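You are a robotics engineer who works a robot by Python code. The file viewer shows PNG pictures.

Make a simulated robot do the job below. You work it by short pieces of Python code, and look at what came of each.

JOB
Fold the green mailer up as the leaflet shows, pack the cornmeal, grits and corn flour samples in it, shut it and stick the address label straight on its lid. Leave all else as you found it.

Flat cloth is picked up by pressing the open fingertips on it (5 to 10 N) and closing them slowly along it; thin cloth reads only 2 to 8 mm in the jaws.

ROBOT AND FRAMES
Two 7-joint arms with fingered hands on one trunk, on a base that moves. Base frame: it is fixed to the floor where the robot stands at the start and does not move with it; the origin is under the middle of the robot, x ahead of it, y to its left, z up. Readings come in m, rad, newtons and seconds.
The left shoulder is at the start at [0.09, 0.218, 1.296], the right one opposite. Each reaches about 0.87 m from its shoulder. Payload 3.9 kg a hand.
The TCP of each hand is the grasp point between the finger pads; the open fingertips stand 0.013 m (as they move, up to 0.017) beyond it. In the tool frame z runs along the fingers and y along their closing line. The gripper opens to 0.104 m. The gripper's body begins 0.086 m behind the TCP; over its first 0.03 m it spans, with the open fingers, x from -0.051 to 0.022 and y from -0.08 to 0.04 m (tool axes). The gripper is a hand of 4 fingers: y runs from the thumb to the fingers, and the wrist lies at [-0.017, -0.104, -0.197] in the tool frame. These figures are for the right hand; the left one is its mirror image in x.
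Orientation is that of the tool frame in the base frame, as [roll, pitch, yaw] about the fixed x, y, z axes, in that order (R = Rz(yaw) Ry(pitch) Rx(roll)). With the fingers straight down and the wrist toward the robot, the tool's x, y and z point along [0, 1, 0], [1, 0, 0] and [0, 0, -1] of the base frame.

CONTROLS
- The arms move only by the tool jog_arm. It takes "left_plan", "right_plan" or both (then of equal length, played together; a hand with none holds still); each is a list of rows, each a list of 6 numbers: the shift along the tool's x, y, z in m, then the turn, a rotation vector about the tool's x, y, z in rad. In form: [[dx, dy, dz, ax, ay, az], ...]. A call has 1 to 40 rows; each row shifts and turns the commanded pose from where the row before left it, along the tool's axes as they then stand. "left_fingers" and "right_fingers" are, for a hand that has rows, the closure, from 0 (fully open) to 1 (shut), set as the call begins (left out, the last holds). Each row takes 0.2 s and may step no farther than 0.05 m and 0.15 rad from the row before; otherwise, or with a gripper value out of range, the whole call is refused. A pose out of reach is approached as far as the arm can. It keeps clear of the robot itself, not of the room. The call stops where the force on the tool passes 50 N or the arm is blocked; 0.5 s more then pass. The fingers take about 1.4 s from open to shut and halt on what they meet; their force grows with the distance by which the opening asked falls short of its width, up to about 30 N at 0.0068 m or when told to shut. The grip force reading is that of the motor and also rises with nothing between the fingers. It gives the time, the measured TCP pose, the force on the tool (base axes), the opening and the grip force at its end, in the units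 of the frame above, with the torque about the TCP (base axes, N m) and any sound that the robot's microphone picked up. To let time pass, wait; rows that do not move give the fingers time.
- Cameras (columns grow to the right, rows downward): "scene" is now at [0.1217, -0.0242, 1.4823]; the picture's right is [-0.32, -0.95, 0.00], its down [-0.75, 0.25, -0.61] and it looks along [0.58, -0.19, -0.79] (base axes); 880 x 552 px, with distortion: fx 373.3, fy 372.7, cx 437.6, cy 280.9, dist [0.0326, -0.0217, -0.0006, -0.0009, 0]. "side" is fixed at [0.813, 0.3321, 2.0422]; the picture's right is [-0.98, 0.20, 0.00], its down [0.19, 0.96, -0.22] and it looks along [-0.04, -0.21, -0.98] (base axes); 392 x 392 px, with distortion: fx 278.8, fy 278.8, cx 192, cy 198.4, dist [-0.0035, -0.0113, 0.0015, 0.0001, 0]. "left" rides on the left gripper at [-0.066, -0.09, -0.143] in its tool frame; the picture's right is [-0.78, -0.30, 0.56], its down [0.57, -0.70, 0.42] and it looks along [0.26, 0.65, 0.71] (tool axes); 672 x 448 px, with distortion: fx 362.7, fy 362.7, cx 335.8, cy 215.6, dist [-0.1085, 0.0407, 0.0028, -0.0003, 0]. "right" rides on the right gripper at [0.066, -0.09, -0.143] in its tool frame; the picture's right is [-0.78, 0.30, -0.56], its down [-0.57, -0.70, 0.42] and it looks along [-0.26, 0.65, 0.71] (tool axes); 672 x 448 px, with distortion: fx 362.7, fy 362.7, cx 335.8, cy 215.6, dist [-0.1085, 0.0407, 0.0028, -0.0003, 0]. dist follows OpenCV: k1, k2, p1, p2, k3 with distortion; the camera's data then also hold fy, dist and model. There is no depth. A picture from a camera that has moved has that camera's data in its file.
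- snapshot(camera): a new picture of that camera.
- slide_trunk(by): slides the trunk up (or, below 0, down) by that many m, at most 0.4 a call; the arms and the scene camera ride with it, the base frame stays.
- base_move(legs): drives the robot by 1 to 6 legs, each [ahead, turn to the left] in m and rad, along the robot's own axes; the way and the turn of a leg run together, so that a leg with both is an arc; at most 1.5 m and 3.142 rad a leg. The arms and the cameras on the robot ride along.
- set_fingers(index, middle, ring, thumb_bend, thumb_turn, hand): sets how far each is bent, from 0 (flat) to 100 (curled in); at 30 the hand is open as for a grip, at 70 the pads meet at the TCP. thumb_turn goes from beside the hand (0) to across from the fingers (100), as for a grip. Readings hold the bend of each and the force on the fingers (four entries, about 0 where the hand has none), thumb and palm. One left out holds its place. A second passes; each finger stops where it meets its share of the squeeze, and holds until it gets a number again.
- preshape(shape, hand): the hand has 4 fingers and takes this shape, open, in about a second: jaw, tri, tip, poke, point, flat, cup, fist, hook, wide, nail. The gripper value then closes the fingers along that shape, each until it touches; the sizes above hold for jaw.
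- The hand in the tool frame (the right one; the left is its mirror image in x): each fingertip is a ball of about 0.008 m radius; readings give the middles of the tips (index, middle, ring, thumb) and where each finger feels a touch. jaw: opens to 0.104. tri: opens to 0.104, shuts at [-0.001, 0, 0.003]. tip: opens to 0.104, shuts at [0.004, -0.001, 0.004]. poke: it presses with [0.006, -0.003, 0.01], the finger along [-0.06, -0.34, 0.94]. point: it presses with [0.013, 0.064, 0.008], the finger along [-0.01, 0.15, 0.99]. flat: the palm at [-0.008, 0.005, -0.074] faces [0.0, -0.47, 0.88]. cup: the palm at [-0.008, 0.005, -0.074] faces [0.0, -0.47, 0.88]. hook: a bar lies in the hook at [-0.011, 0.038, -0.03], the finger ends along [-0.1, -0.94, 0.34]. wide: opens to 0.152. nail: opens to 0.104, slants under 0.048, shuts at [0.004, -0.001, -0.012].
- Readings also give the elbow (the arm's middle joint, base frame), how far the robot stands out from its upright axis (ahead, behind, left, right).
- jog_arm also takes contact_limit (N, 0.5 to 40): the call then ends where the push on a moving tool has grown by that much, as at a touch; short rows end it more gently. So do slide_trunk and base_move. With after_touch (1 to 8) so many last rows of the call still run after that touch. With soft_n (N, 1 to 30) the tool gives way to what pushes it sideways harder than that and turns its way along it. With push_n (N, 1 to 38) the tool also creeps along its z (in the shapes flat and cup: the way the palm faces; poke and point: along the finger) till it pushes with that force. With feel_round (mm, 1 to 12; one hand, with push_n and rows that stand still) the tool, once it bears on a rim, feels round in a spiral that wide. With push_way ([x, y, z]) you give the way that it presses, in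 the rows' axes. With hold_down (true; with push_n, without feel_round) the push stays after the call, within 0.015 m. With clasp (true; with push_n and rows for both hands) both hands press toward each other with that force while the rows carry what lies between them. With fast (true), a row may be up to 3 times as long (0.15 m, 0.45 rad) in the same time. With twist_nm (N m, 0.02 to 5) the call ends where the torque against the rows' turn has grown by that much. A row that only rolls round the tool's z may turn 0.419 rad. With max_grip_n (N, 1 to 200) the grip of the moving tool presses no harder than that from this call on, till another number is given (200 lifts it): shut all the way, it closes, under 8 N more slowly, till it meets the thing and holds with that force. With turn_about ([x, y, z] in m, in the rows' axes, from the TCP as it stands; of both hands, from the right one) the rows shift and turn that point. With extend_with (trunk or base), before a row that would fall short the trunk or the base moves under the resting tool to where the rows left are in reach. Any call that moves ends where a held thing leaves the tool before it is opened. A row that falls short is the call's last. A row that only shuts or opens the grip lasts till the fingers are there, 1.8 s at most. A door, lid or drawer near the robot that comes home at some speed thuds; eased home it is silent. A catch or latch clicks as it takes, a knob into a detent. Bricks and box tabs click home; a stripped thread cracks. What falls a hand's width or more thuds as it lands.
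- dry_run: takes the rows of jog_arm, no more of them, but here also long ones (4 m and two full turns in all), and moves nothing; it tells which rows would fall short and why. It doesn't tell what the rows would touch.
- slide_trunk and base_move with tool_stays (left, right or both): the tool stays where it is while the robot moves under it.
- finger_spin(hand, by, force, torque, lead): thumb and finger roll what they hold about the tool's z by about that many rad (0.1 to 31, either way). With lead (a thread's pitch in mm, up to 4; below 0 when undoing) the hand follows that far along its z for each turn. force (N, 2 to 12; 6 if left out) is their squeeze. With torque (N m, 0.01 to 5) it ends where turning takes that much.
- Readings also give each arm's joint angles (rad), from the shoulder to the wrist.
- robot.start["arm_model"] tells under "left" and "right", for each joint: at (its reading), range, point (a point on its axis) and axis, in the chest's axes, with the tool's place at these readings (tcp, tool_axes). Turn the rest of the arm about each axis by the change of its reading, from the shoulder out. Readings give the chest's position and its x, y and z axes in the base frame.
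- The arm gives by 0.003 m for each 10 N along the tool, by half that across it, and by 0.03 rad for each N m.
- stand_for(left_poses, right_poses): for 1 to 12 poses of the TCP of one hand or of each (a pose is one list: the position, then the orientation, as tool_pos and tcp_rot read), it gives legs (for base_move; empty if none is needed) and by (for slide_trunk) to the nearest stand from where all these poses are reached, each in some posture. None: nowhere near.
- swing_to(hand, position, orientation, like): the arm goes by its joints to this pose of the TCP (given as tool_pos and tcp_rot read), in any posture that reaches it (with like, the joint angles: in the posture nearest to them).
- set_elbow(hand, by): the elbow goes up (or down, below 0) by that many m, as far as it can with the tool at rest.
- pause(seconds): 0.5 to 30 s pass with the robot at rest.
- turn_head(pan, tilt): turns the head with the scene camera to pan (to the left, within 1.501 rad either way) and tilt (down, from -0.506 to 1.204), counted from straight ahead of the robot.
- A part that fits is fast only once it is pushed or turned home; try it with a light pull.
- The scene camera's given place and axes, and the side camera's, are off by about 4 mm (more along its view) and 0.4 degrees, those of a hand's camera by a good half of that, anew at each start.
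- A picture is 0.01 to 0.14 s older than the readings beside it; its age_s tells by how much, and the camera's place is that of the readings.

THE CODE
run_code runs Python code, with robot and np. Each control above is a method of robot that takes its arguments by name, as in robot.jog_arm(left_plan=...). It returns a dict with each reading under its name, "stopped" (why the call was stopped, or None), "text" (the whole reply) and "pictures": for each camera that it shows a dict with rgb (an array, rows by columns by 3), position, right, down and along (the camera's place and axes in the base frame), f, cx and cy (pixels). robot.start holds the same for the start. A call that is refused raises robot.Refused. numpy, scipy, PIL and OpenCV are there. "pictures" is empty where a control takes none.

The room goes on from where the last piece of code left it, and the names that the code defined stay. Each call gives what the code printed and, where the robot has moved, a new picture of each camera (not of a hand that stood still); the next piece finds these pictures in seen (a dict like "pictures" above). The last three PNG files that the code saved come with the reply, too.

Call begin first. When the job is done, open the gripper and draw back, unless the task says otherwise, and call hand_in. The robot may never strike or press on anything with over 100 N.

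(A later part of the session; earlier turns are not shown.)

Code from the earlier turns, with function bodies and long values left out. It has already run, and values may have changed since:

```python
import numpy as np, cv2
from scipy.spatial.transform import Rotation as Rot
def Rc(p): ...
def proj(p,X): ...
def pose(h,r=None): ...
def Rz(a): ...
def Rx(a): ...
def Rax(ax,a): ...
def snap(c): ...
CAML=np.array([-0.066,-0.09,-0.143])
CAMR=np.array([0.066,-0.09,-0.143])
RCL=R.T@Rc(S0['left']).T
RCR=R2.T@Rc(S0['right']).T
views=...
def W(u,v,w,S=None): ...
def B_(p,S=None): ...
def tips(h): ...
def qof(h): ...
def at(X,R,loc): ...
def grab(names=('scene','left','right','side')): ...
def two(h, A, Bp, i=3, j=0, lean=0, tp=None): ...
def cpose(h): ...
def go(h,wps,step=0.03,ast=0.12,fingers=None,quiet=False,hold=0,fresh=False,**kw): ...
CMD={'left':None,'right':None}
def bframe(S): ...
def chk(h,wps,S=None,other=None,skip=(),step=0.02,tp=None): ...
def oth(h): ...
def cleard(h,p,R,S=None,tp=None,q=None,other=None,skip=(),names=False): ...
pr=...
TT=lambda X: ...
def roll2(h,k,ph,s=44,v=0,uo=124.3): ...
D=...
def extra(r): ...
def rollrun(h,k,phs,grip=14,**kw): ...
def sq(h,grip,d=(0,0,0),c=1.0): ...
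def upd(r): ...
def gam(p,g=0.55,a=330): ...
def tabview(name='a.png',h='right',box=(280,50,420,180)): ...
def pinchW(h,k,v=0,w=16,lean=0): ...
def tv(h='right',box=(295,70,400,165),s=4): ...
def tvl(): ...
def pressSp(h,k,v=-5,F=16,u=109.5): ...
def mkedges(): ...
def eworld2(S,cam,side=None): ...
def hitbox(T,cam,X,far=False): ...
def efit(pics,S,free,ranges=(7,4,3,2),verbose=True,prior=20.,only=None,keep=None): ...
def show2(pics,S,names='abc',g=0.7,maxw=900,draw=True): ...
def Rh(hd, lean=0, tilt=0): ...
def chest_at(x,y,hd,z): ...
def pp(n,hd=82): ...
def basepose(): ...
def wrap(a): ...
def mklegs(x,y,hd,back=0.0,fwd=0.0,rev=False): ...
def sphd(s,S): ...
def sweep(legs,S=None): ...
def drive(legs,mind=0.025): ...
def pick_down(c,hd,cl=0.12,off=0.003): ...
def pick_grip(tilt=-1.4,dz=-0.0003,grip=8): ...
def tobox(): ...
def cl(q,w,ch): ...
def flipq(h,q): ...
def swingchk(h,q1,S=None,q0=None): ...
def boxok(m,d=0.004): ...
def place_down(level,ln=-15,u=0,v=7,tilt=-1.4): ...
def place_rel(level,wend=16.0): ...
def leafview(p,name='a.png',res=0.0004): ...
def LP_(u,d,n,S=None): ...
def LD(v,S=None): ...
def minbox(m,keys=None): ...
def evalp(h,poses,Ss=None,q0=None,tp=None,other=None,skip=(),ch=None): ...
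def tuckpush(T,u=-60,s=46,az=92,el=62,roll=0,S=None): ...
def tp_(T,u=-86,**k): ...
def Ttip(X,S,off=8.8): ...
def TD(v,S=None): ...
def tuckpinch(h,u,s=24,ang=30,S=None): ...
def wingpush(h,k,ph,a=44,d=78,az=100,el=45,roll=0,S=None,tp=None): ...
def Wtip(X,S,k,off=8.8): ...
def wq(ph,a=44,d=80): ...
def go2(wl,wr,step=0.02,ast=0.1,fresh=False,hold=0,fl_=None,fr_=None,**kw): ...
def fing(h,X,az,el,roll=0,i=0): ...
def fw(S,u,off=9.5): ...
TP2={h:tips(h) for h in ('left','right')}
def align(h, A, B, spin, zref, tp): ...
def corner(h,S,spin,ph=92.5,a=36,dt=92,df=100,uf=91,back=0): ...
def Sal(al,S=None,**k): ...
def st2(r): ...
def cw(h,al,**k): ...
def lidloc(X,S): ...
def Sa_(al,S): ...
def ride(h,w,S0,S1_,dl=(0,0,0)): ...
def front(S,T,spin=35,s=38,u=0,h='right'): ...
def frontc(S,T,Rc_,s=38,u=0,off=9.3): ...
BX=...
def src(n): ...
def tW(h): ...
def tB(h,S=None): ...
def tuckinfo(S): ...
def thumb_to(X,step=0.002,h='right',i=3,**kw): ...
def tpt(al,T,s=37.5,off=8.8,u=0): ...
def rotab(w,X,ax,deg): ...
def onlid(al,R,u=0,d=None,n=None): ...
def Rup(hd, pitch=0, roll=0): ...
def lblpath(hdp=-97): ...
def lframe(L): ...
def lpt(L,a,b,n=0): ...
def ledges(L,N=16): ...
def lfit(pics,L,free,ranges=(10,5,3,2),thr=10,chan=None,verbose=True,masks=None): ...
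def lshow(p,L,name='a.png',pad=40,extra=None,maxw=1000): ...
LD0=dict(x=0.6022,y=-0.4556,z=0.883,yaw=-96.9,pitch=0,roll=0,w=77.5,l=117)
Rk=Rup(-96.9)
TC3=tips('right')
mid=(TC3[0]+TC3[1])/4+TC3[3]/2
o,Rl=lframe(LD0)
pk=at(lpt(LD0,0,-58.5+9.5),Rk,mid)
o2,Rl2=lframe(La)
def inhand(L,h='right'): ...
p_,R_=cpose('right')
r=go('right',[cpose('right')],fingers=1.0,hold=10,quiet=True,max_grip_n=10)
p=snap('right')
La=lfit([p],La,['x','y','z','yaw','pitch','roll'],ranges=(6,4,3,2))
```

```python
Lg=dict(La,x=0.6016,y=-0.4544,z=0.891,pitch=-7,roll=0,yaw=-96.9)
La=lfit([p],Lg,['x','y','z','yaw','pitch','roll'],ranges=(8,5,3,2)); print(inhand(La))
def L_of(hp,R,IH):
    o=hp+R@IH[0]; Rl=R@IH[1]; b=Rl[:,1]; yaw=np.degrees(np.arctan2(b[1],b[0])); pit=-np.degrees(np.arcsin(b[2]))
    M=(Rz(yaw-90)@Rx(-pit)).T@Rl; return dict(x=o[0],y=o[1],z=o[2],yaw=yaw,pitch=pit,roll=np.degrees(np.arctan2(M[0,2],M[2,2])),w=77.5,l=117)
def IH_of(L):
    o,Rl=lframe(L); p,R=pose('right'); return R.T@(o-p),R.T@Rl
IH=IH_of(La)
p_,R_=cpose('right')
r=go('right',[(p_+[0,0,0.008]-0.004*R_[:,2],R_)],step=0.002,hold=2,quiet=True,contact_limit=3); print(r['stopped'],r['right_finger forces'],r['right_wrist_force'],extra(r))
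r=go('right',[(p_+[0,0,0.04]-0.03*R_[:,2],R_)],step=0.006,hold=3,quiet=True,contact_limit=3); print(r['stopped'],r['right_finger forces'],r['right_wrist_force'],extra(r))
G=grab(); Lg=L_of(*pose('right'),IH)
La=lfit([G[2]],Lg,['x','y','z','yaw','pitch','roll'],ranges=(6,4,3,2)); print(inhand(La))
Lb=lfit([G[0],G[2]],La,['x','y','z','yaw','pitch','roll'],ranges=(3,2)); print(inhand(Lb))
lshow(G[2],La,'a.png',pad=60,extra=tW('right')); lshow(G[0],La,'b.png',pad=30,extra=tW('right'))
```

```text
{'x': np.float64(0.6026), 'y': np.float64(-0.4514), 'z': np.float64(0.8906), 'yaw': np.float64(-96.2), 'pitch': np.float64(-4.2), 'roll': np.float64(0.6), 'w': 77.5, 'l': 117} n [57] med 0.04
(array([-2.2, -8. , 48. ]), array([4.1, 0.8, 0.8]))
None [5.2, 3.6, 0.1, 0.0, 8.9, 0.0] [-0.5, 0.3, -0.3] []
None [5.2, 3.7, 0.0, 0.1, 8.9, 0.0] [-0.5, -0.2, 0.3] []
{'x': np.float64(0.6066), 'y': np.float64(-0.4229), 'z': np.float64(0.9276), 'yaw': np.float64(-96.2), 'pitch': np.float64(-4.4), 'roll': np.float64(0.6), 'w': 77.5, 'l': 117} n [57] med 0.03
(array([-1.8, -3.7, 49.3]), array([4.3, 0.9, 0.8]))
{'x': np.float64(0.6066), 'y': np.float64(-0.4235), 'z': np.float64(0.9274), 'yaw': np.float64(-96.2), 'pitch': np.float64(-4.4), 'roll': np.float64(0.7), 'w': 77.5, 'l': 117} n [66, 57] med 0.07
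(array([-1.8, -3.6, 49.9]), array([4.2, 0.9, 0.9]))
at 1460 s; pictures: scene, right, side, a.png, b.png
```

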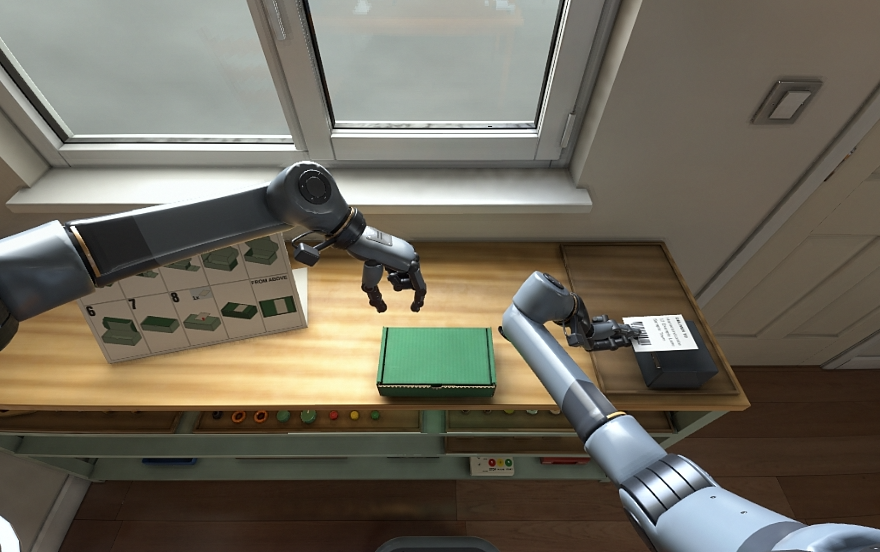

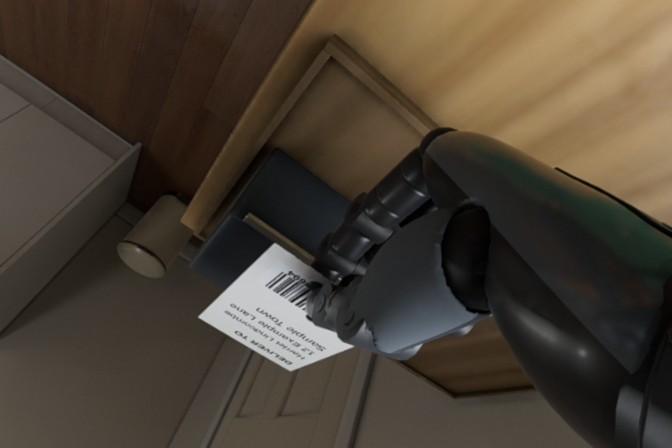

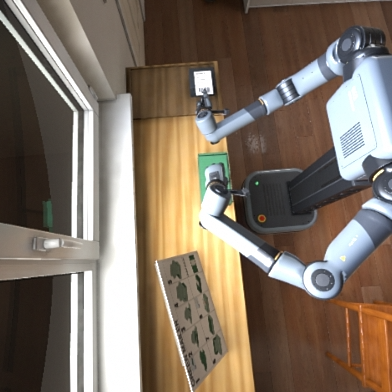

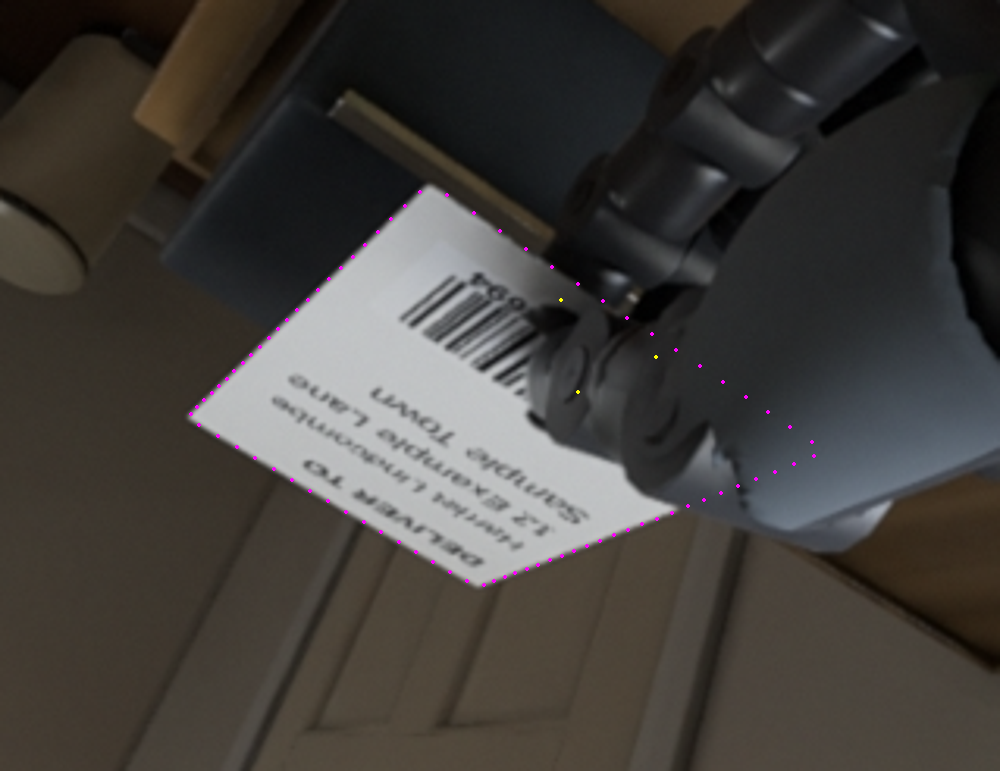

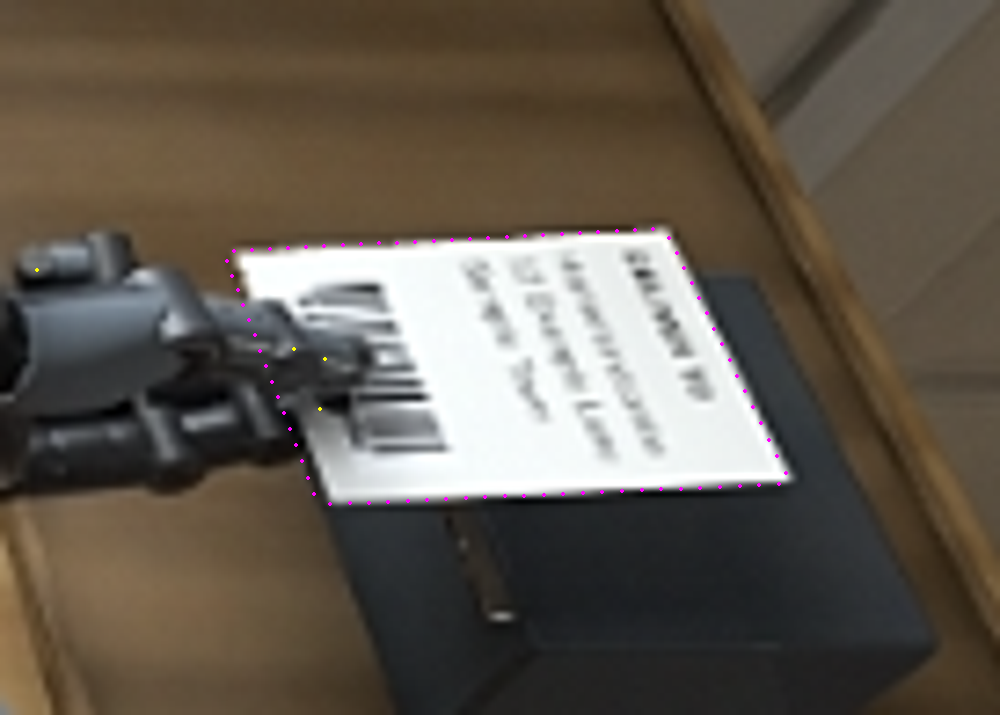

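```python
def tool_of(p,h='right'):
    R=Rc(p)@(RCR if h=='right' else RCL).T; return np.array(p['position'])-R@(CAMR if h=='right' else CAML),R
print(tool_of(G[2])[0].round(4),pose('right')[0].round(4))
def IH_pic(L,p):
    o,Rl=lframe(L); q,R=tool_of(p); return R.T@(o-q),R.T@Rl
def pIH(IH): print('in hand',(IH[0]*1e3).round(1),np.degrees(Rot.from_matrix(np.array([[1,0,0],[0,0,-1],[0,1,0.]]).T@IH[1]).as_rotvec()).round(2))
IH=IH_pic(La,G[2]); pIH(IH)
S=efit(G,dict(BX),['x','y','yaw','F'],ranges=(5,3,2,2))
BX.update(x=S['x'],y=S['y'],yaw=S['yaw']); Rb=bframe(BX)[1]
def Ltarget(tilt,h=0,u=19.5,vfar=60.5,S=None):
    # label with its far edge h mm above the lid, tilted by tilt (near end up)
    S=S or BX; L=dict(x=0,y=0,z=0,yaw=S['yaw'],pitch=tilt,roll=0,w=77.5,l=117)
    d=W(u,vfar,64.5+h,S)-lpt(L,0,58.5); L.update(x=d[0],y=d[1],z=d[2]); return L
def hand_for(L,IH):
    o,Rl=lframe(L); R=Rl@IH[1].T; return o-R@IH[0],R
hv=hand_for(Ltarget(12,25),IH); dn=hand_for(Ltarget(12,0),IH)
p0,R0=cpose('right'); wps=[]
Rs=Rot.from_matrix(hv[1]@R0.T).as_rotvec()
for t in (0.15,0.35,0.55,0.75,0.9,1.0):
    wps.append(((1-t)*p0+t*(hv[0]+[0,0,0.015])+np.array([-0.01,0,0.025])*np.sin(np.pi*t),Rot.from_rotvec(Rs*t).as_matrix()@R0))
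wps.append(hv)
m=chk('right',wps,BX,oth('right')); print({k:(round(v[0]*1e3),v[1]) for k,v in m.items() if k!='ok' and v[0]<0.06})
for w in wps:
    L=L_of(*w,IH); c=lpt(L,np.array([-39,39,-39,39]),np.array([58,58,-58,-58])); print(w[0].round(3),'label min z %.3f'%c[:,2].min())
print({k:(round(v[0]*1e3,1),v[1]) for k,v in cleard('right',*dn,BX,names=True).items() if v[0]<0.02})
print([B_(dn[0]+dn[1]@t,BX).round(1) for t in tips('right')])
```

```text
[ 0.5248 -0.1156  0.8691] [ 0.6109 -0.3738  0.9237]
in hand [  53.5 -305.3  -92.3] [93.97 42.61  3.24]
x=0.6419(0.2) y=0.0059(0.2) yaw=-7.5(0.1) F=87.2(0.3) | n [206, 39, 90] med 0.30
chk right  | every row is in reach
{'label': (37, np.str_('midT'))}
[ 0.564 -0.33   0.938] label min z 1.192
[ 0.503 -0.273  0.954] label min z 1.190
[ 0.446 -0.216  0.962] label min z 1.132
[ 0.393 -0.16   0.96 ] label min z 1.046
[ 0.354 -0.117  0.954] label min z 0.975
[ 0.329 -0.089  0.949] label min z 0.908
[ 0.329 -0.089  0.934] label min z 0.893
{}
[array([ 143.9, -297.9,  107.4]), array([ 128.9, -307.9,  101.8]), array([  77.2, -296.3,  148. ]), array([ 132.5, -291. ,  100.6])]
at 1460 s; pictures: scene, side
```

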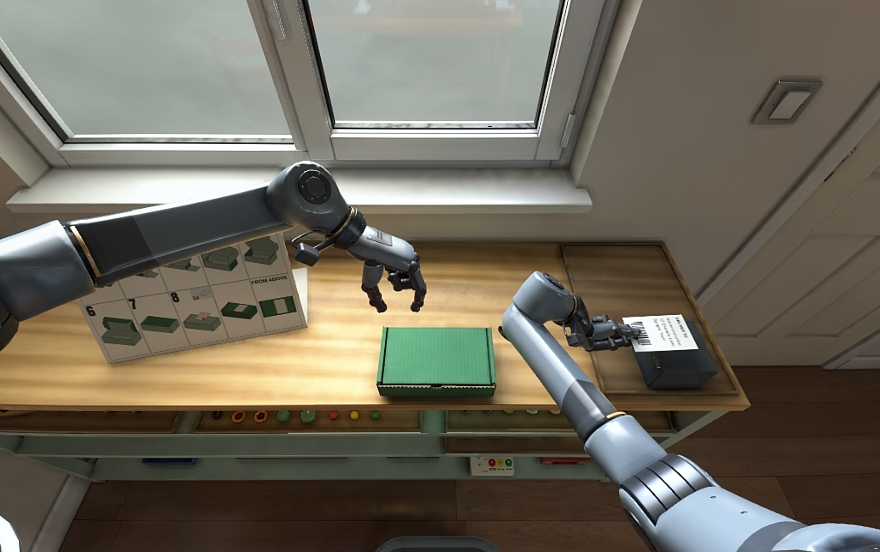

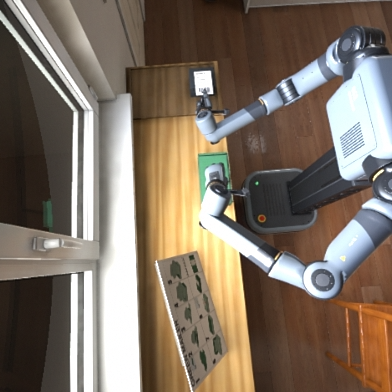

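```python
def tool_of(p,h='right'):
    Cm=np.stack([p['right'],p['down'],p['along']],1); U,_,Vt=np.linalg.svd(Cm@(RCR if h=='right' else RCL).T); R=U@Vt
    return np.array(p['position'])-R@(CAMR if h=='right' else CAML),R
print(tool_of(G[2])[0].round(4),pose('right')[0].round(4),np.degrees(Rot.from_matrix(tool_of(G[2])[1].T@pose('right')[1]).as_rotvec()).round(2))
IH=IH_pic(La,G[2]); pIH(IH); pIH(IH_of(La))
hv=hand_for(Ltarget(12,25),IH); dn=hand_for(Ltarget(12,0),IH)
p0,R0=cpose('right'); wps=[]
Rs=Rot.from_matrix(hv[1]@R0.T).as_rotvec()
for t in (0.15,0.35,0.55,0.75,0.9,1.0):
    wps.append(((1-t)*p0+t*(hv[0]+[0,0,0.015])+np.array([-0.01,0,0.025])*np.sin(np.pi*t),Rot.from_rotvec(Rs*t).as_matrix()@R0))
wps.append(hv)
m=chk('right',wps,BX,oth('right')); print({k:(round(v[0]*1e3),v[1]) for k,v in m.items() if k!='ok' and v[0]<0.06})
for w in wps:
    L=L_of(*w,IH); c=lpt(L,np.array([-39,39,-39,39]),np.array([58,58,-58,-58])); print(w[0].round(3),'label min z %.3f'%c[:,2].min())
print({k:(round(v[0]*1e3,1),v[1]) for k,v in cleard('right',*dn,BX,names=True).items() if v[0]<0.02})
print([B_(dn[0]+dn[1]@t,BX).round(1) for t in tips('right')])
```

```text
[ 0.6113 -0.3725  0.9211] [ 0.6109 -0.3738  0.9237] [-0.09  0.16 -0.08]
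in hand [-1.4 -6.2 50.7] [4.17 0.8  0.69]
in hand [-1.8 -3.7 49.3] [4.26 0.89 0.85]
chk right  | every row is in reach
{'F': (23, np.str_('mid2')), 'FR': (52, np.str_('mid1')), 'R': (51, np.str_('mid1')), 'Rs': (50, np.str_('mid1')), 'Ri': (50, np.str_('mid1')), 'lid': (30, np.str_('mid2')), 'WR': (55, np.str_('mid1')), 'T': (30, np.str_('mid2')), 'label': (43, np.str_('idxT'))}
[ 0.604 -0.318  0.935] label min z 0.937
[ 0.596 -0.245  0.947] label min z 0.946
[ 0.591 -0.172  0.95 ] label min z 0.942
[ 0.59  -0.099  0.944] label min z 0.930
[ 0.591 -0.045  0.935] label min z 0.917
[ 0.593 -0.008  0.928] label min z 0.908
[ 0.593 -0.008  0.913] label min z 0.893
{'F': (np.float64(-1.7), np.str_('mid2')), 'lid': (np.float64(5.0), np.str_('mid2')), 'T': (np.float64(5.0), np.str_('mid2'))}
[array([ 28.2, -45.4,  80. ]), array([  9.3, -46. ,  79.2]), array([ -10.9, -107.4,  106.9]), array([ 20.2, -43. ,  92.4])]
at 1460 s; pictures: scene, side
```

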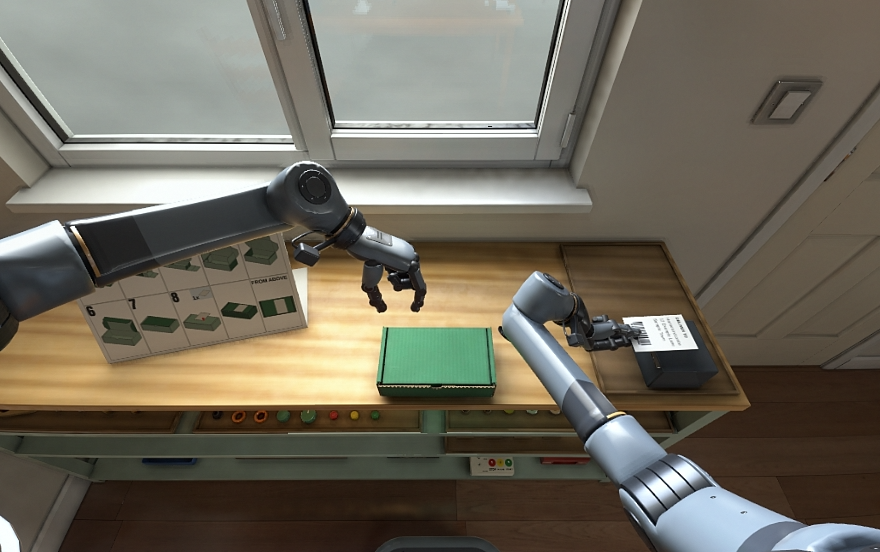

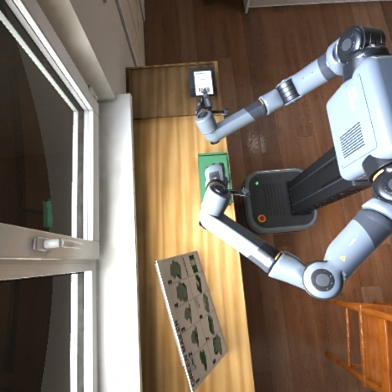

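```python
r=go('right',wps,step=0.012,ast=0.05,hold=4,quiet=True); print(r['stopped'],r['right_finger forces'],qof('right').round(2),extra(r))
G=grab(); Lg=L_of(*tool_of(G[2]),IH)
La=lfit([G[2]],Lg,['x','y','z','yaw','pitch','roll'],ranges=(4,3,2)); pIH(IH_pic(La,G[2]))
def linfo(L,S=None):
    S=S or BX; c=lpt(L,np.array([-38.5,38.5,-38.5,38.5]),np.array([58,58,-58,-58]))
    print('far L,R / near L,R:',[B_(x,S).round(1).tolist() for x in c],'dyaw %.2f tilt %.1f roll %.1f'%(L['yaw']-S['yaw'],L['pitch'],L['roll']))
linfo(La)
show2(G,BX)
```

```text
None [5.4, 3.2, 0.1, 0.0, 8.7, 0.1] [ 0.02  0.31 -1.12  1.83 -0.46 -1.34 -1.91] []
{'x': np.float64(0.6415), 'y': np.float64(-0.013), 'z': np.float64(0.9011), 'yaw': np.float64(-7.0), 'pitch': np.float64(12.1), 'roll': np.float64(-0.5), 'w': 77.5, 'l': 117} n [62] med 0.09
in hand [-1.6 -6.2 51.3] [4.22 0.5  1.07]
far L,R / near L,R: [[-20.2, 58.3, 85.3], [56.8, 59.2, 85.9], [-19.1, -55.1, 109.6], [57.9, -54.2, 110.3]] dyaw 0.55 tilt 12.1 roll -0.5
at 1468 s; pictures: scene, right, side, a.png, b.png, c.png
```

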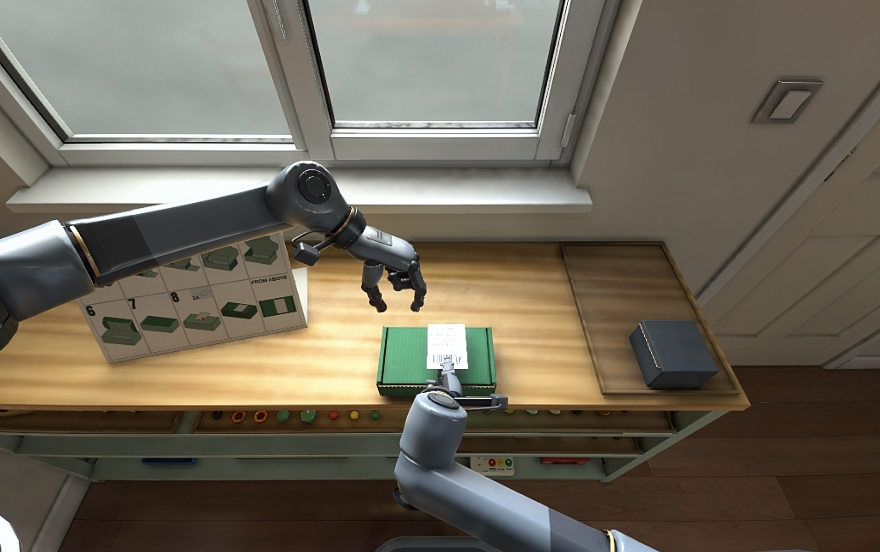

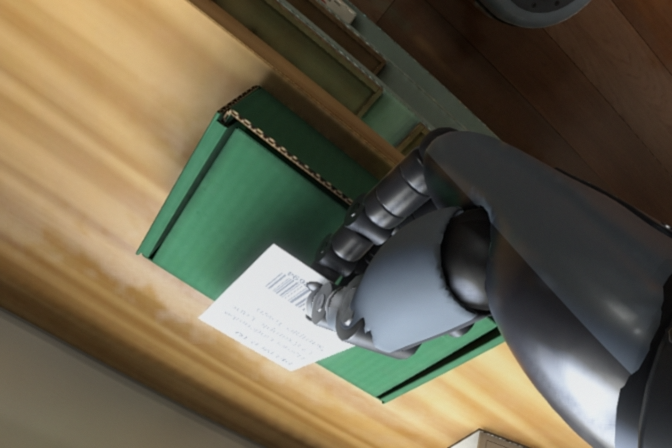

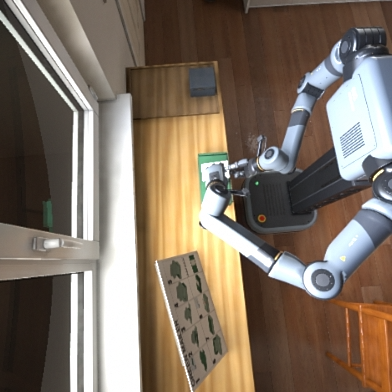

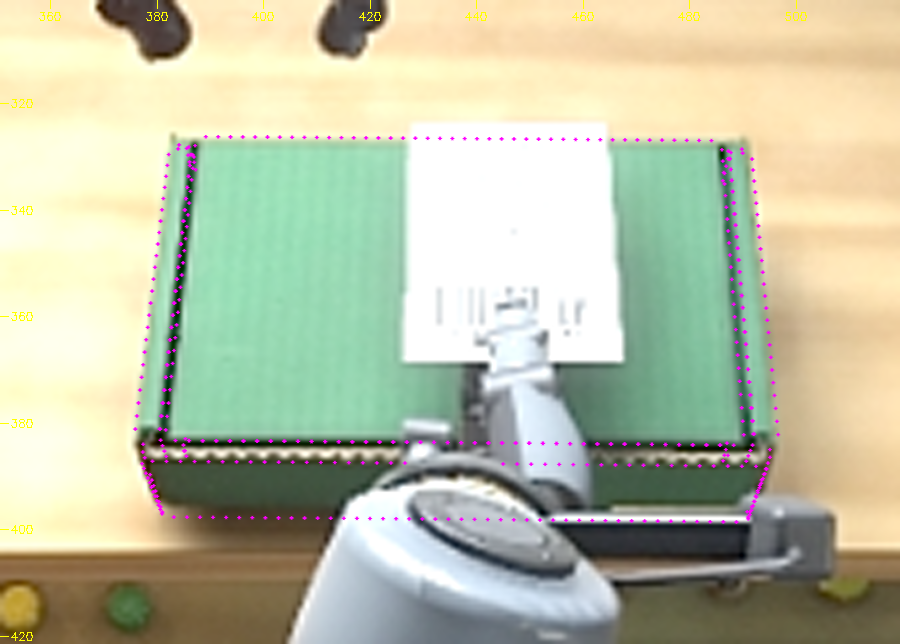

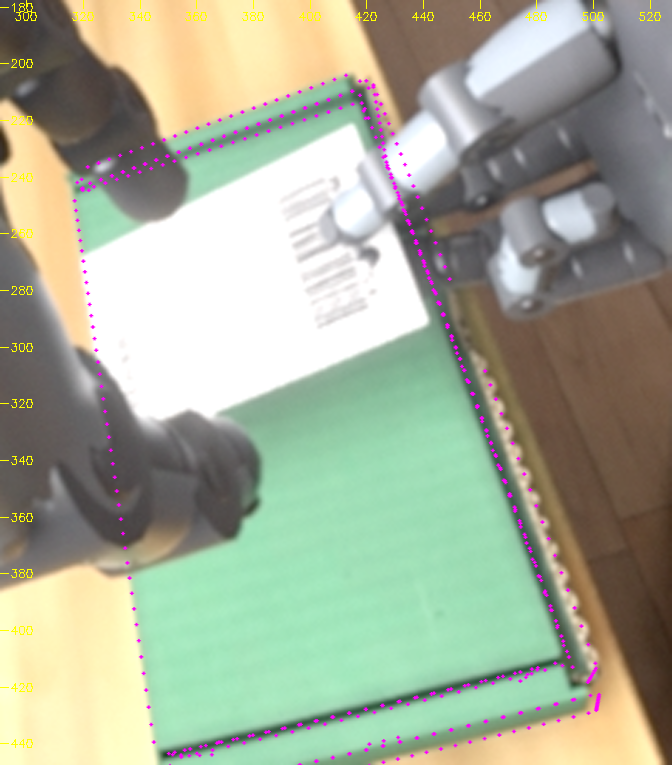

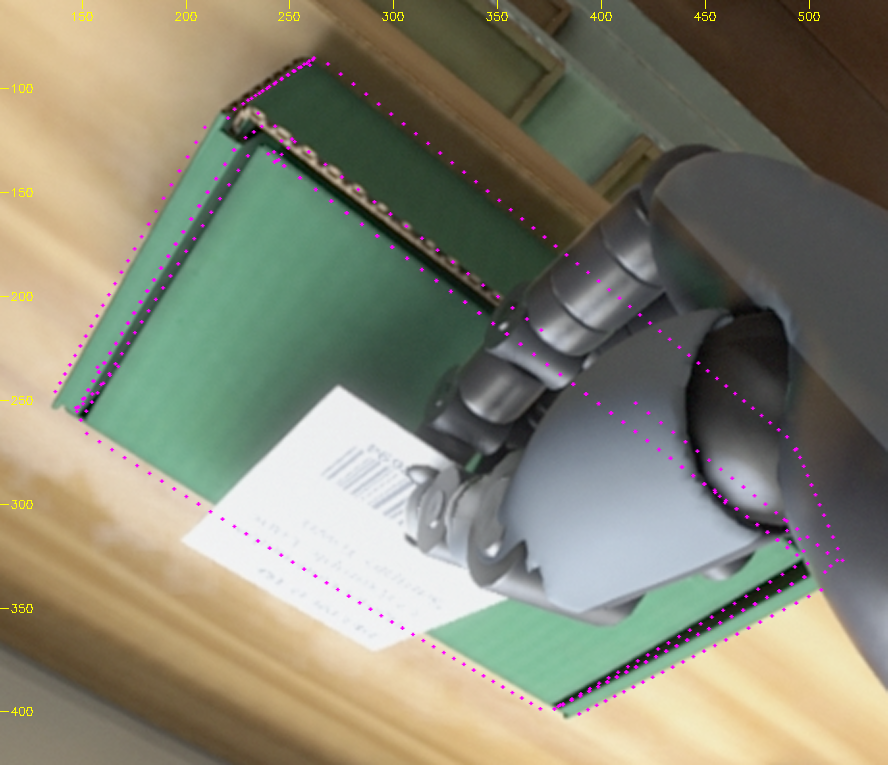

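```python
def pinpose(w,v=55.5,uc=19.5,lean=-12): return two('left',W(uc-28,v,w,BX),W(uc+28,v,w,BX),lean=lean,tp=TP2['left'])
wl=pinpose(115,v=70)
midl=(0.5*(wl[0]+cpose('left')[0])+Rb@[0,0.02,0.02],wl[1])
m=chk('left',[midl,wl,pinpose(75)],BX,oth('left')); print({k:(round(v[0]*1e3),v[1]) for k,v in m.items() if k!='ok' and v[0]<0.06})
if m['ok']:
    r=go('left',[midl,wl],step=0.015,hold=3,quiet=True); print(r['stopped'],tB('left')[[0,3]],qof('left').round(2))
def greenpic(p): 
    a=p['rgb'].astype(float); g=np.clip((a[...,1]-a[...,0])*2+40,0,255); return dict(p,rgb=np.repeat(g[...,None],3,2))
def lid0(S=None):
    S=S or BX; c=W(0,2.3,61.6,S); return dict(x=c[0],y=c[1],z=c[2],yaw=S['yaw'],pitch=-2.7,roll=0,w=206,l=124)
G2=grab()
views=[G[0],G[1],G[2],G2[1]]
D=lfit([greenpic(p) for p in views],lid0(),['x','y','z','yaw','w','l','pitch'],ranges=(4,3,2),thr=6); linfo(dict(D))
for p in views: 
    d=lfit([greenpic(p)],D,['x','y','z','yaw'],ranges=(3,2),thr=6,verbose=False); print(B_(lframe(d)[0],BX).round(1),round(d['yaw'],2))
lshow(G[2],D,'a.png'); lshow(G2[1],D,'b.png'); lshow(G[1],D,'c.png')
```

```text
Traceback (most recent call last):
  File "code224", line 3, in <module>
    midl=(0.5*(wl[0]+cpose('left')[0])+Rb@[0,0.02,0.02],wl[1])
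                     ~~~~~^^^^^^^^
KeyError: 'left'
at 1468 s; pictures: none, as the robot has not moved
```

```python
print(type(CMD['right']),len(CMD['right']))
CMD['left']=pose('left')
wl=pinpose(115,v=70)
midl=(0.5*(wl[0]+cpose('left')[0])+Rb@[0,0.02,0.02],wl[1])
m=chk('left',[midl,wl,pinpose(75)],BX,oth('left')); print({k:(round(v[0]*1e3),v[1]) for k,v in m.items() if k!='ok' and v[0]<0.06})
if m['ok']:
    r=go('left',[midl,wl],step=0.015,hold=3,quiet=True); print(r['stopped'],tB('left')[[0,3]],qof('left').round(2))
def greenpic(p): 
    a=p['rgb'].astype(float); g=np.clip((a[...,1]-a[...,0])*2+40,0,255); return dict(p,rgb=np.repeat(g[...,None],3,2))
def lid0(S=None):
    S=S or BX; c=W(0,2.3,61.6,S); return dict(x=c[0],y=c[1],z=c[2],yaw=S['yaw'],pitch=-2.7,roll=0,w=206,l=124)
G2=grab()
views=[G[0],G[1],G[2],G2[1]]
D=lfit([greenpic(p) for p in views],lid0(),['x','y','z','yaw','w','l','pitch'],ranges=(4,3,2),thr=6); print(B_(lframe(D)[0],BX).round(1))
for p in views: 
    d=lfit([greenpic(p)],D,['x','y','z','yaw'],ranges=(3,2),thr=6,verbose=False); print(B_(lframe(d)[0],BX).round(1),round(d['yaw'],2))
lshow(G[2],D,'a.png'); lshow(G2[1],D,'b.png'); lshow(G[1],D,'c.png')
```

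```text
<class 'tuple'> 2
chk left B/thT:4 lid/thT:1 | every row is in reach
{'B': (4, np.str_('thT')), 'BR': (56, np.str_('idx2')), 'R': (60, np.str_('idx2')), 'Rs': (54, np.str_('idx2')), 'Ri': (54, np.str_('idx2')), 'lid': (1, np.str_('thT')), 'WR': (48, np.str_('idx3'))}
None [[ 46.9  68.5 114.8]
 [ -7.9  69.  113.7]] [ 1.03  0.47 -1.36  0.83 -1.    0.94  1.95]
{'x': np.float64(0.6445), 'y': np.float64(0.0057), 'z': np.float64(0.865), 'yaw': np.float64(-7.5), 'pitch': np.float64(-1.9), 'roll': 0, 'w': np.float64(209.4), 'l': np.float64(124.5)} n [54, 47, 50, 31] med 0.41
[-0.1  2.6 61.7]
[-0.1  7.4 54.9] -7.63
[-0.4  3.1 63.7] -7.47
[ 0.2  0.6 62.1] -7.42
[-3.1  2.2 63.5] -7.5
at 1471 s; pictures: scene, left, side, a.png, b.png, c.png
```

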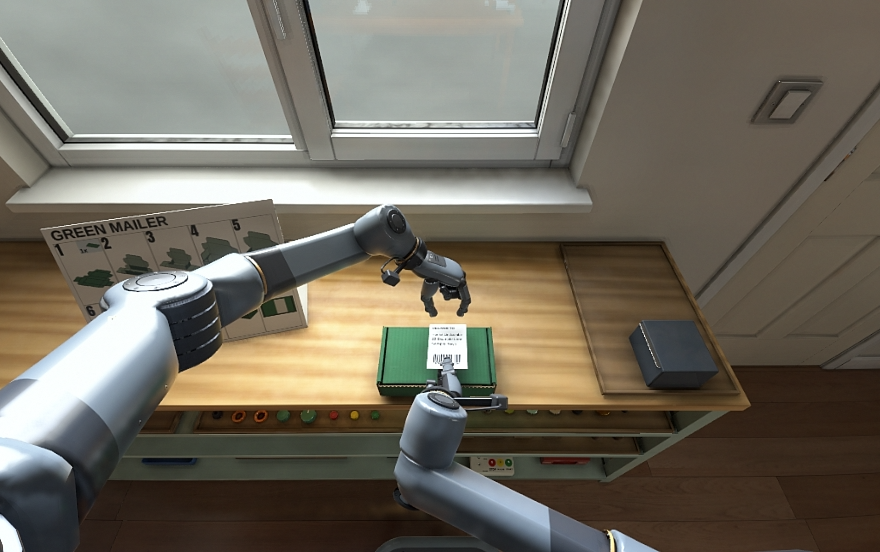

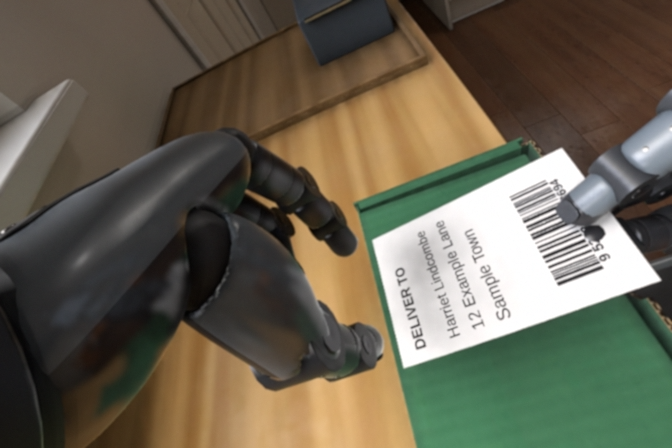

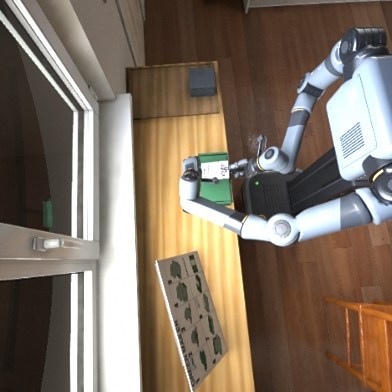

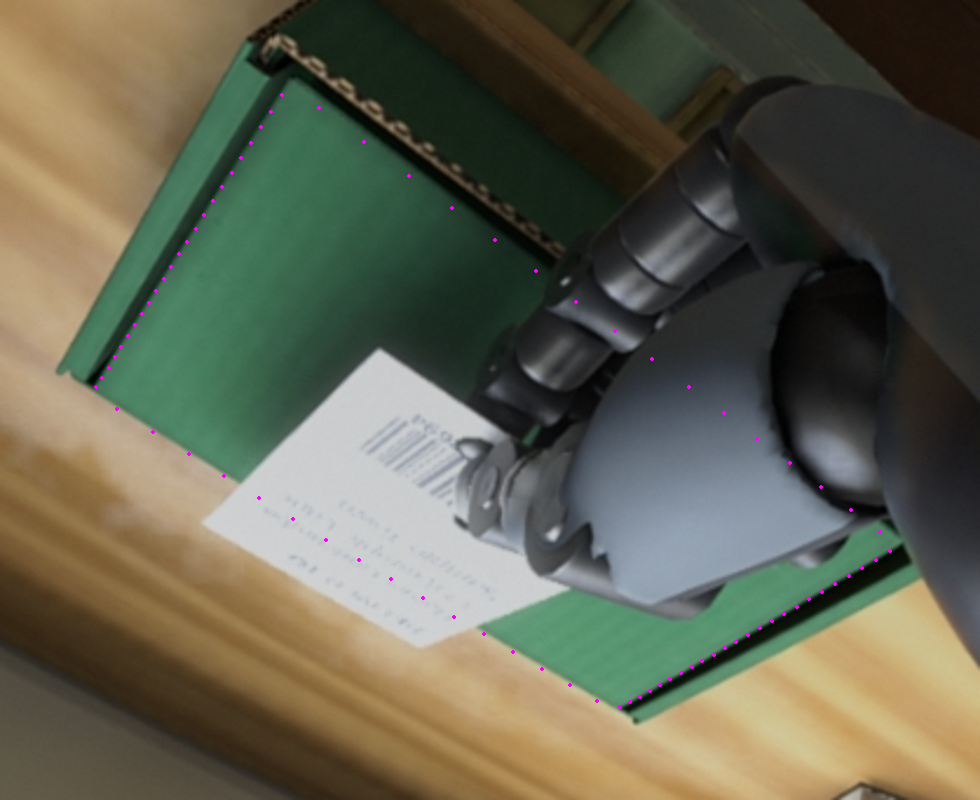

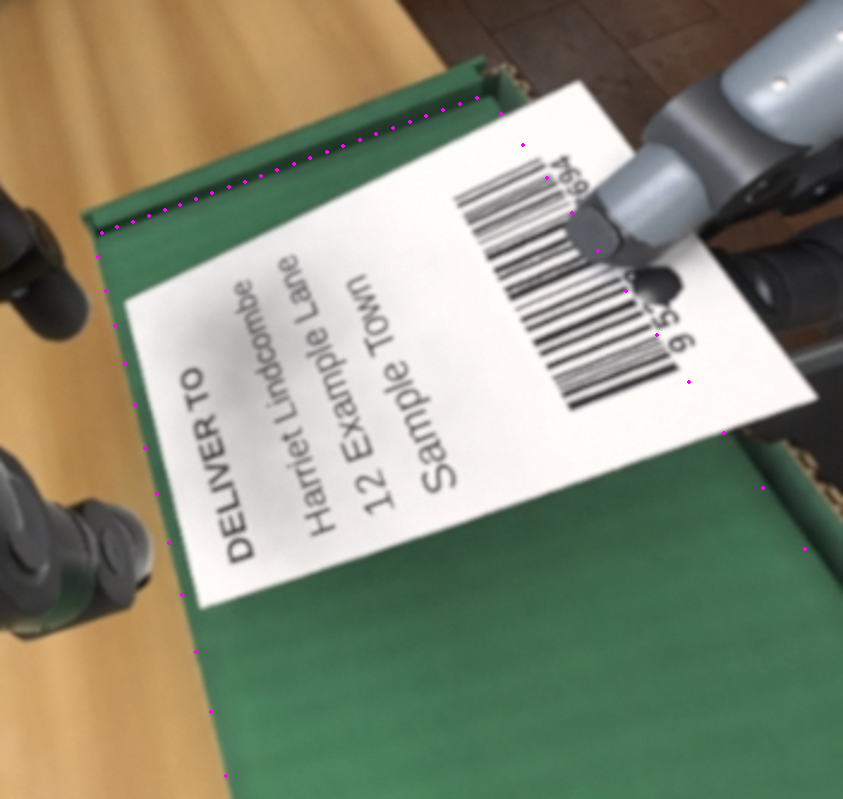

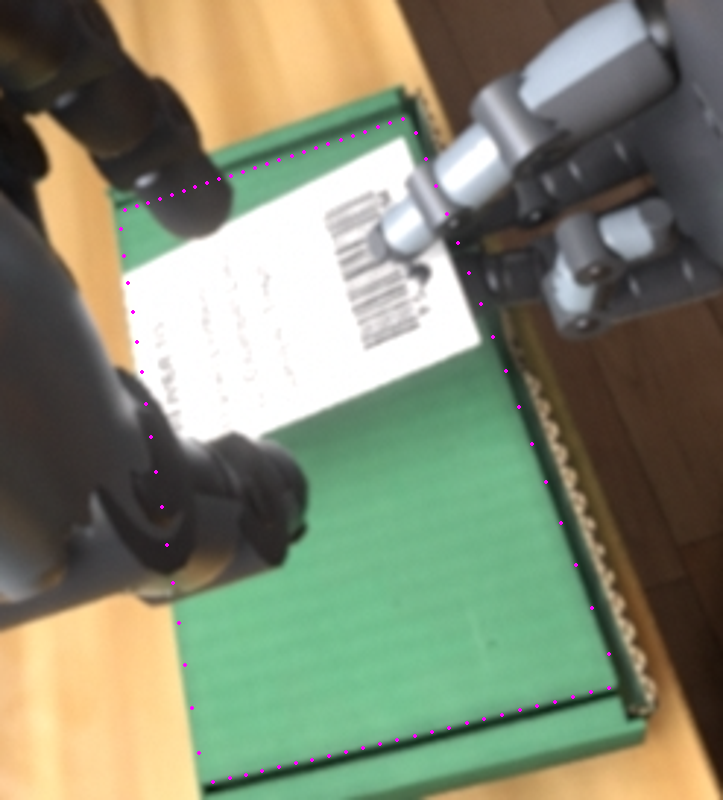

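```python
D0=dict(D,pitch=-2.2); LZ=dict(w=77.0,l=116.3)
def meas(p,Lg,name=None,Dg=None,rl=(5,3,2)):
    d=lfit([greenpic(p)],Dg or D0,['x','y','z','yaw'],ranges=(5,3,2),thr=6,verbose=False)
    L=lfit([p],dict(Lg,**LZ),['x','y','z','yaw','pitch','roll'],ranges=rl,verbose=False)
    o,R=lframe(d); c=(lpt(L,np.array([-1,1,-1,1])*L['w']/2,np.array([1,1,-1,-1])*L['l']/2)-o)@R*1e3
    print('farL farR nearL nearR (lid frame; back edge b=%.1f):'%(d['l']/2),c.round(1).tolist(),'dyaw %.2f tilt %.1f roll %.1f'%(L['yaw']-d['yaw'],L['pitch']-d['pitch'],L['roll']),'lid',B_(o,BX).round(1))
    if name: lshow(p,L,name,pad=50,extra=ledges(d)[0])
    return L,d,c
Ll,dl,cl_=meas(G2[1],La,'a.png',rl=(9,5,3,2))
Lr,dr,cr_=meas(G2[2],La,'b.png')
print(lfit([G2[1],G2[2]],Ll,['x','y','z','yaw','pitch','roll','w','l'],ranges=(6,4,3)))
```

```text
farL farR nearL nearR (lid frame; back edge b=62.3): [[-13.6, 56.3, 19.3], [63.3, 55.1, 23.1], [-16.8, -56.5, 47.3], [60.1, -57.7, 51.1]] dyaw -1.61 tilt 13.9 roll -2.9 lid [-2.4  2.3 62.7]
farL farR nearL nearR (lid frame; back edge b=62.3): [[-17.0, 59.9, 21.5], [59.9, 58.6, 24.0], [-19.9, -52.9, 49.4], [57.1, -54.3, 51.9]] dyaw -1.43 tilt 13.9 roll -1.8 lid [ 0.3 -0.1 62.2]
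{'x': np.float64(0.6397), 'y': np.float64(-0.0143), 'z': np.float64(0.9026), 'yaw': np.float64(-8.9), 'pitch': np.float64(11.5), 'roll': np.float64(-2.0), 'w': np.float64(77.0), 'l': np.float64(115.2)} n [74, 61] med 0.15
{'x': np.float64(0.6396866796025417), 'y': np.float64(-0.014270933886784581), 'z': np.float64(0.902575675066079), 'yaw': np.float64(-8.926109278088488), 'pitch': np.float64(11.474887363622557), 'roll': np.float64(-1.9862201429078208), 'w': np.float64(77.03538218775168), 'l': np.float64(115.22038123940891)}
at 1471 s; pictures: a.png, b.png
```

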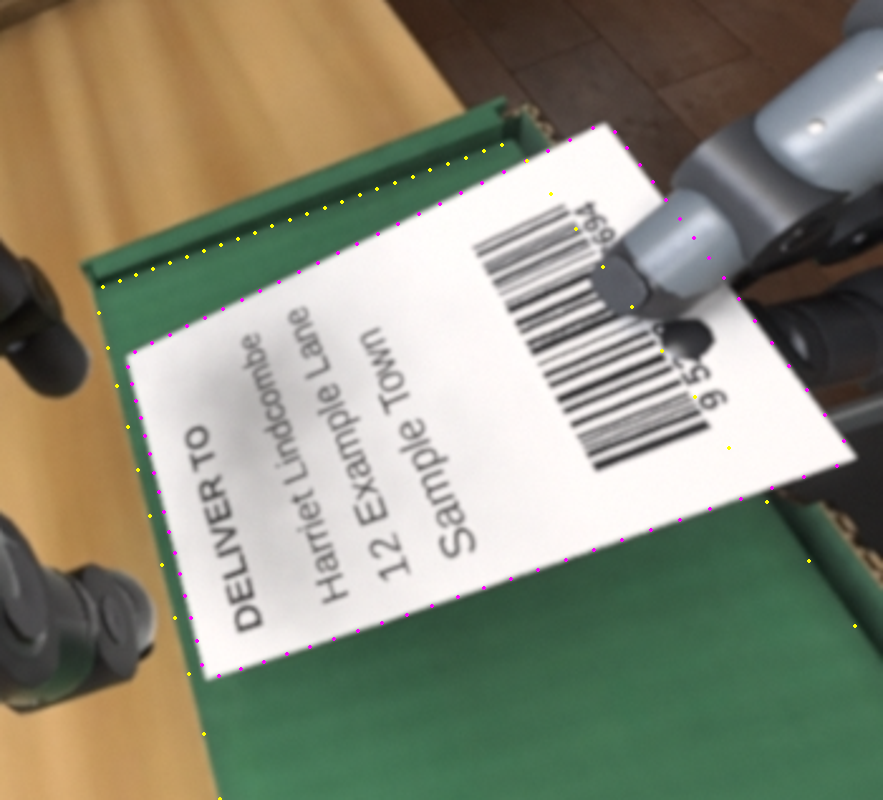

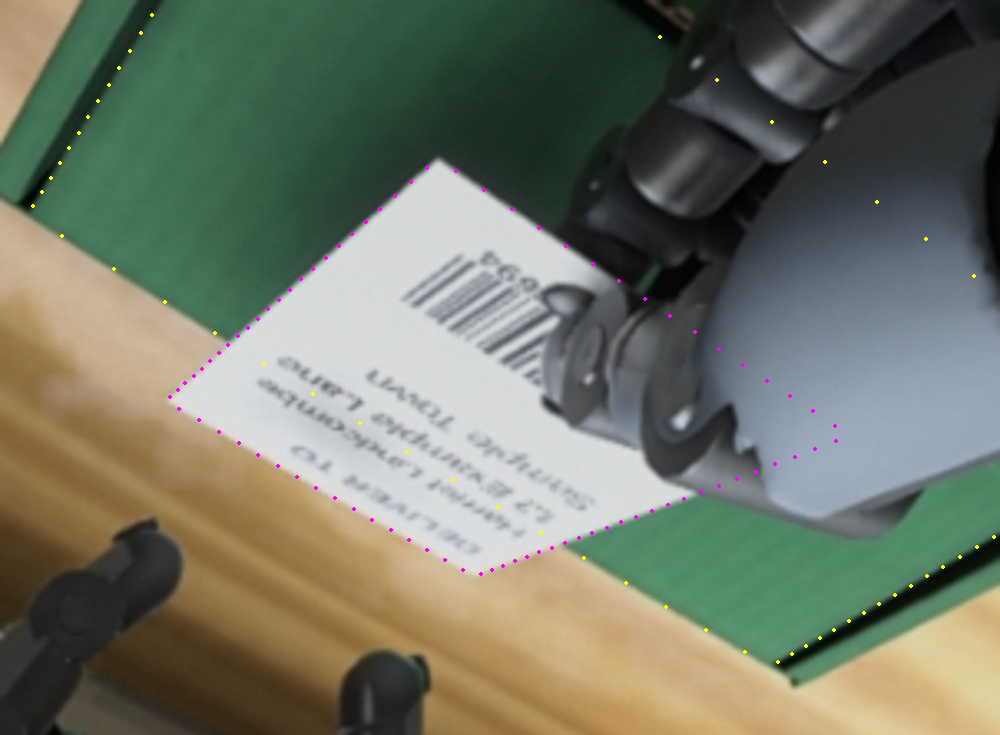

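```python
for nm,p in (('G',G[2]),('G2',G2[2])):
    L=lfit([p],dict(L_of(*tool_of(p),IH),**LZ),['x','y','z','yaw','pitch','roll'],ranges=(5,3,2),verbose=False); print(nm,end=' '); pIH(IH_pic(L,p))
    print(proj(p,lpt(L,np.array([38.5,38.5,-38.5]),np.array([-58,58,58]))).round(1).tolist())
for k in range(2):
    r=upd(robot.pause(seconds=2)); p=snap('right')
    L=lfit([p],dict(L_of(*tool_of(p),IH),**LZ),['x','y','z','yaw','pitch','roll'],ranges=(5,3,2),verbose=False); pIH(IH_pic(L,p)); print(proj(p,lpt(L,np.array([38.5,38.5,-38.5]),np.array([-58,58,58]))).round(1).tolist(),r['right_finger forces'],tips('right')[[0,1,3]].round(4).tolist())
```

```text
G in hand [-1.1 -6.8 50. ] [4.2  0.48 1.08]
[[272.8, 242.8], [197.3, 317.7], [290.5, 371.1]]
G2 in hand [ 0.1 -7.  50.5] [ 4.61 -0.38 -0.85]
[[274.4, 243.5], [192.6, 316.6], [285.8, 369.5]]
in hand [-1.  -7.1 50.3] [4.46 0.45 0.54]
[[273.6, 243.3], [196.0, 317.9], [289.1, 371.4]] [5.4, 3.8, 0.1, 0.0, 9.2, 0.1] [[0.0065, 0.0044, 0.0035], [-0.0116, 0.0046, 0.004], [-0.0001, -0.0074, 0.0034]]
in hand [-1.  -7.1 50.3] [4.46 0.44 0.53]
[[273.6, 243.3], [196.0, 317.9], [289.1, 371.4]] [5.3, 3.8, 0.1, 0.0, 9.2, 0.0] [[0.0065, 0.0044, 0.0035], [-0.0116, 0.0046, 0.004], [-0.0001, -0.0074, 0.0034]]
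at 1475 s; pictures: scene, side
```

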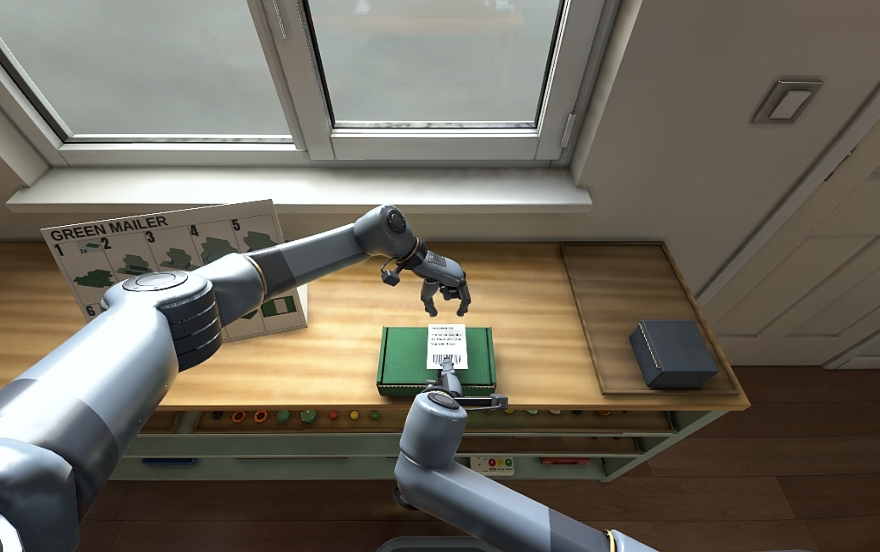

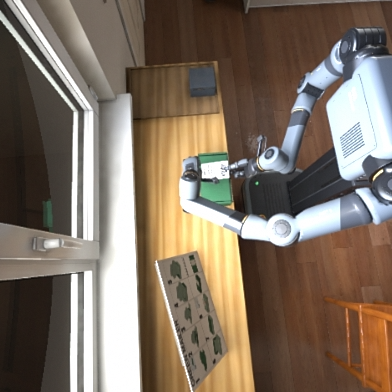

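```python
def mv(du=0,dv=0,dw=0,dyaw=0,dtilt=0,droll=0,about=None,step=0.002,**kw):
    p,R=cpose('right'); X=about if about is not None else p
    M=Rax(Rb[:,2],dyaw)@Rax(Rb[:,0],-dtilt)@Rax(Rb[:,1],droll)
    r=go('right',[(X+M@(p-X)+Rb@np.array([du,dv,dw])*1e-3,M@R)],step=step,ast=0.02,hold=4,quiet=True,**kw)
    print('stop' if r['stopped'] else '',r['stopped'] or '',r['right_finger forces'],(Rb.T@np.array(r.get('right_mean force',r['right_wrist_force']))).round(1),tB('right')[[0,1]].tolist(),extra(r)); return r
def both(nm=True):
    global Ll,Lr,dl,dr,cl_,cr_,pl,pr
    pl=snap('left'); pr=snap('right'); Lg=L_of(*tool_of(pr),IH)
    Lr,dr,cr_=meas(pr,Lg,'b.png' if nm else None)
    Ll,dl,cl_=meas(pl,Lr,'a.png' if nm else None,rl=(10,6,3,2))
mv(0,1,-16,contact_limit=2.5)
both()
```

```text
[5.3, 3.4, 0.1, 0.1, 8.7, 0.0] [-0.1  0.2  0.1] [[27.8, -43.3, 85.7], [9.7, -42.7, 85.0]] []
farL farR nearL nearR (lid frame; back edge b=62.3): [[-18.5, 59.4, 5.7], [58.5, 59.3, 6.4], [-18.9, -53.4, 34.0], [58.1, -53.5, 34.7]] dyaw -0.22 tilt 14.1 roll -0.5 lid [ 1.2  2.  63.6]
farL farR nearL nearR (lid frame; back edge b=62.3): [[-14.9, 56.3, 1.6], [62.0, 56.4, 3.9], [-15.6, -56.4, 30.2], [61.3, -56.3, 32.6]] dyaw -0.36 tilt 14.3 roll -1.8 lid [-3.1  1.8 63.6]
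at 1478 s; pictures: scene, right, side, b.png, a.png
```

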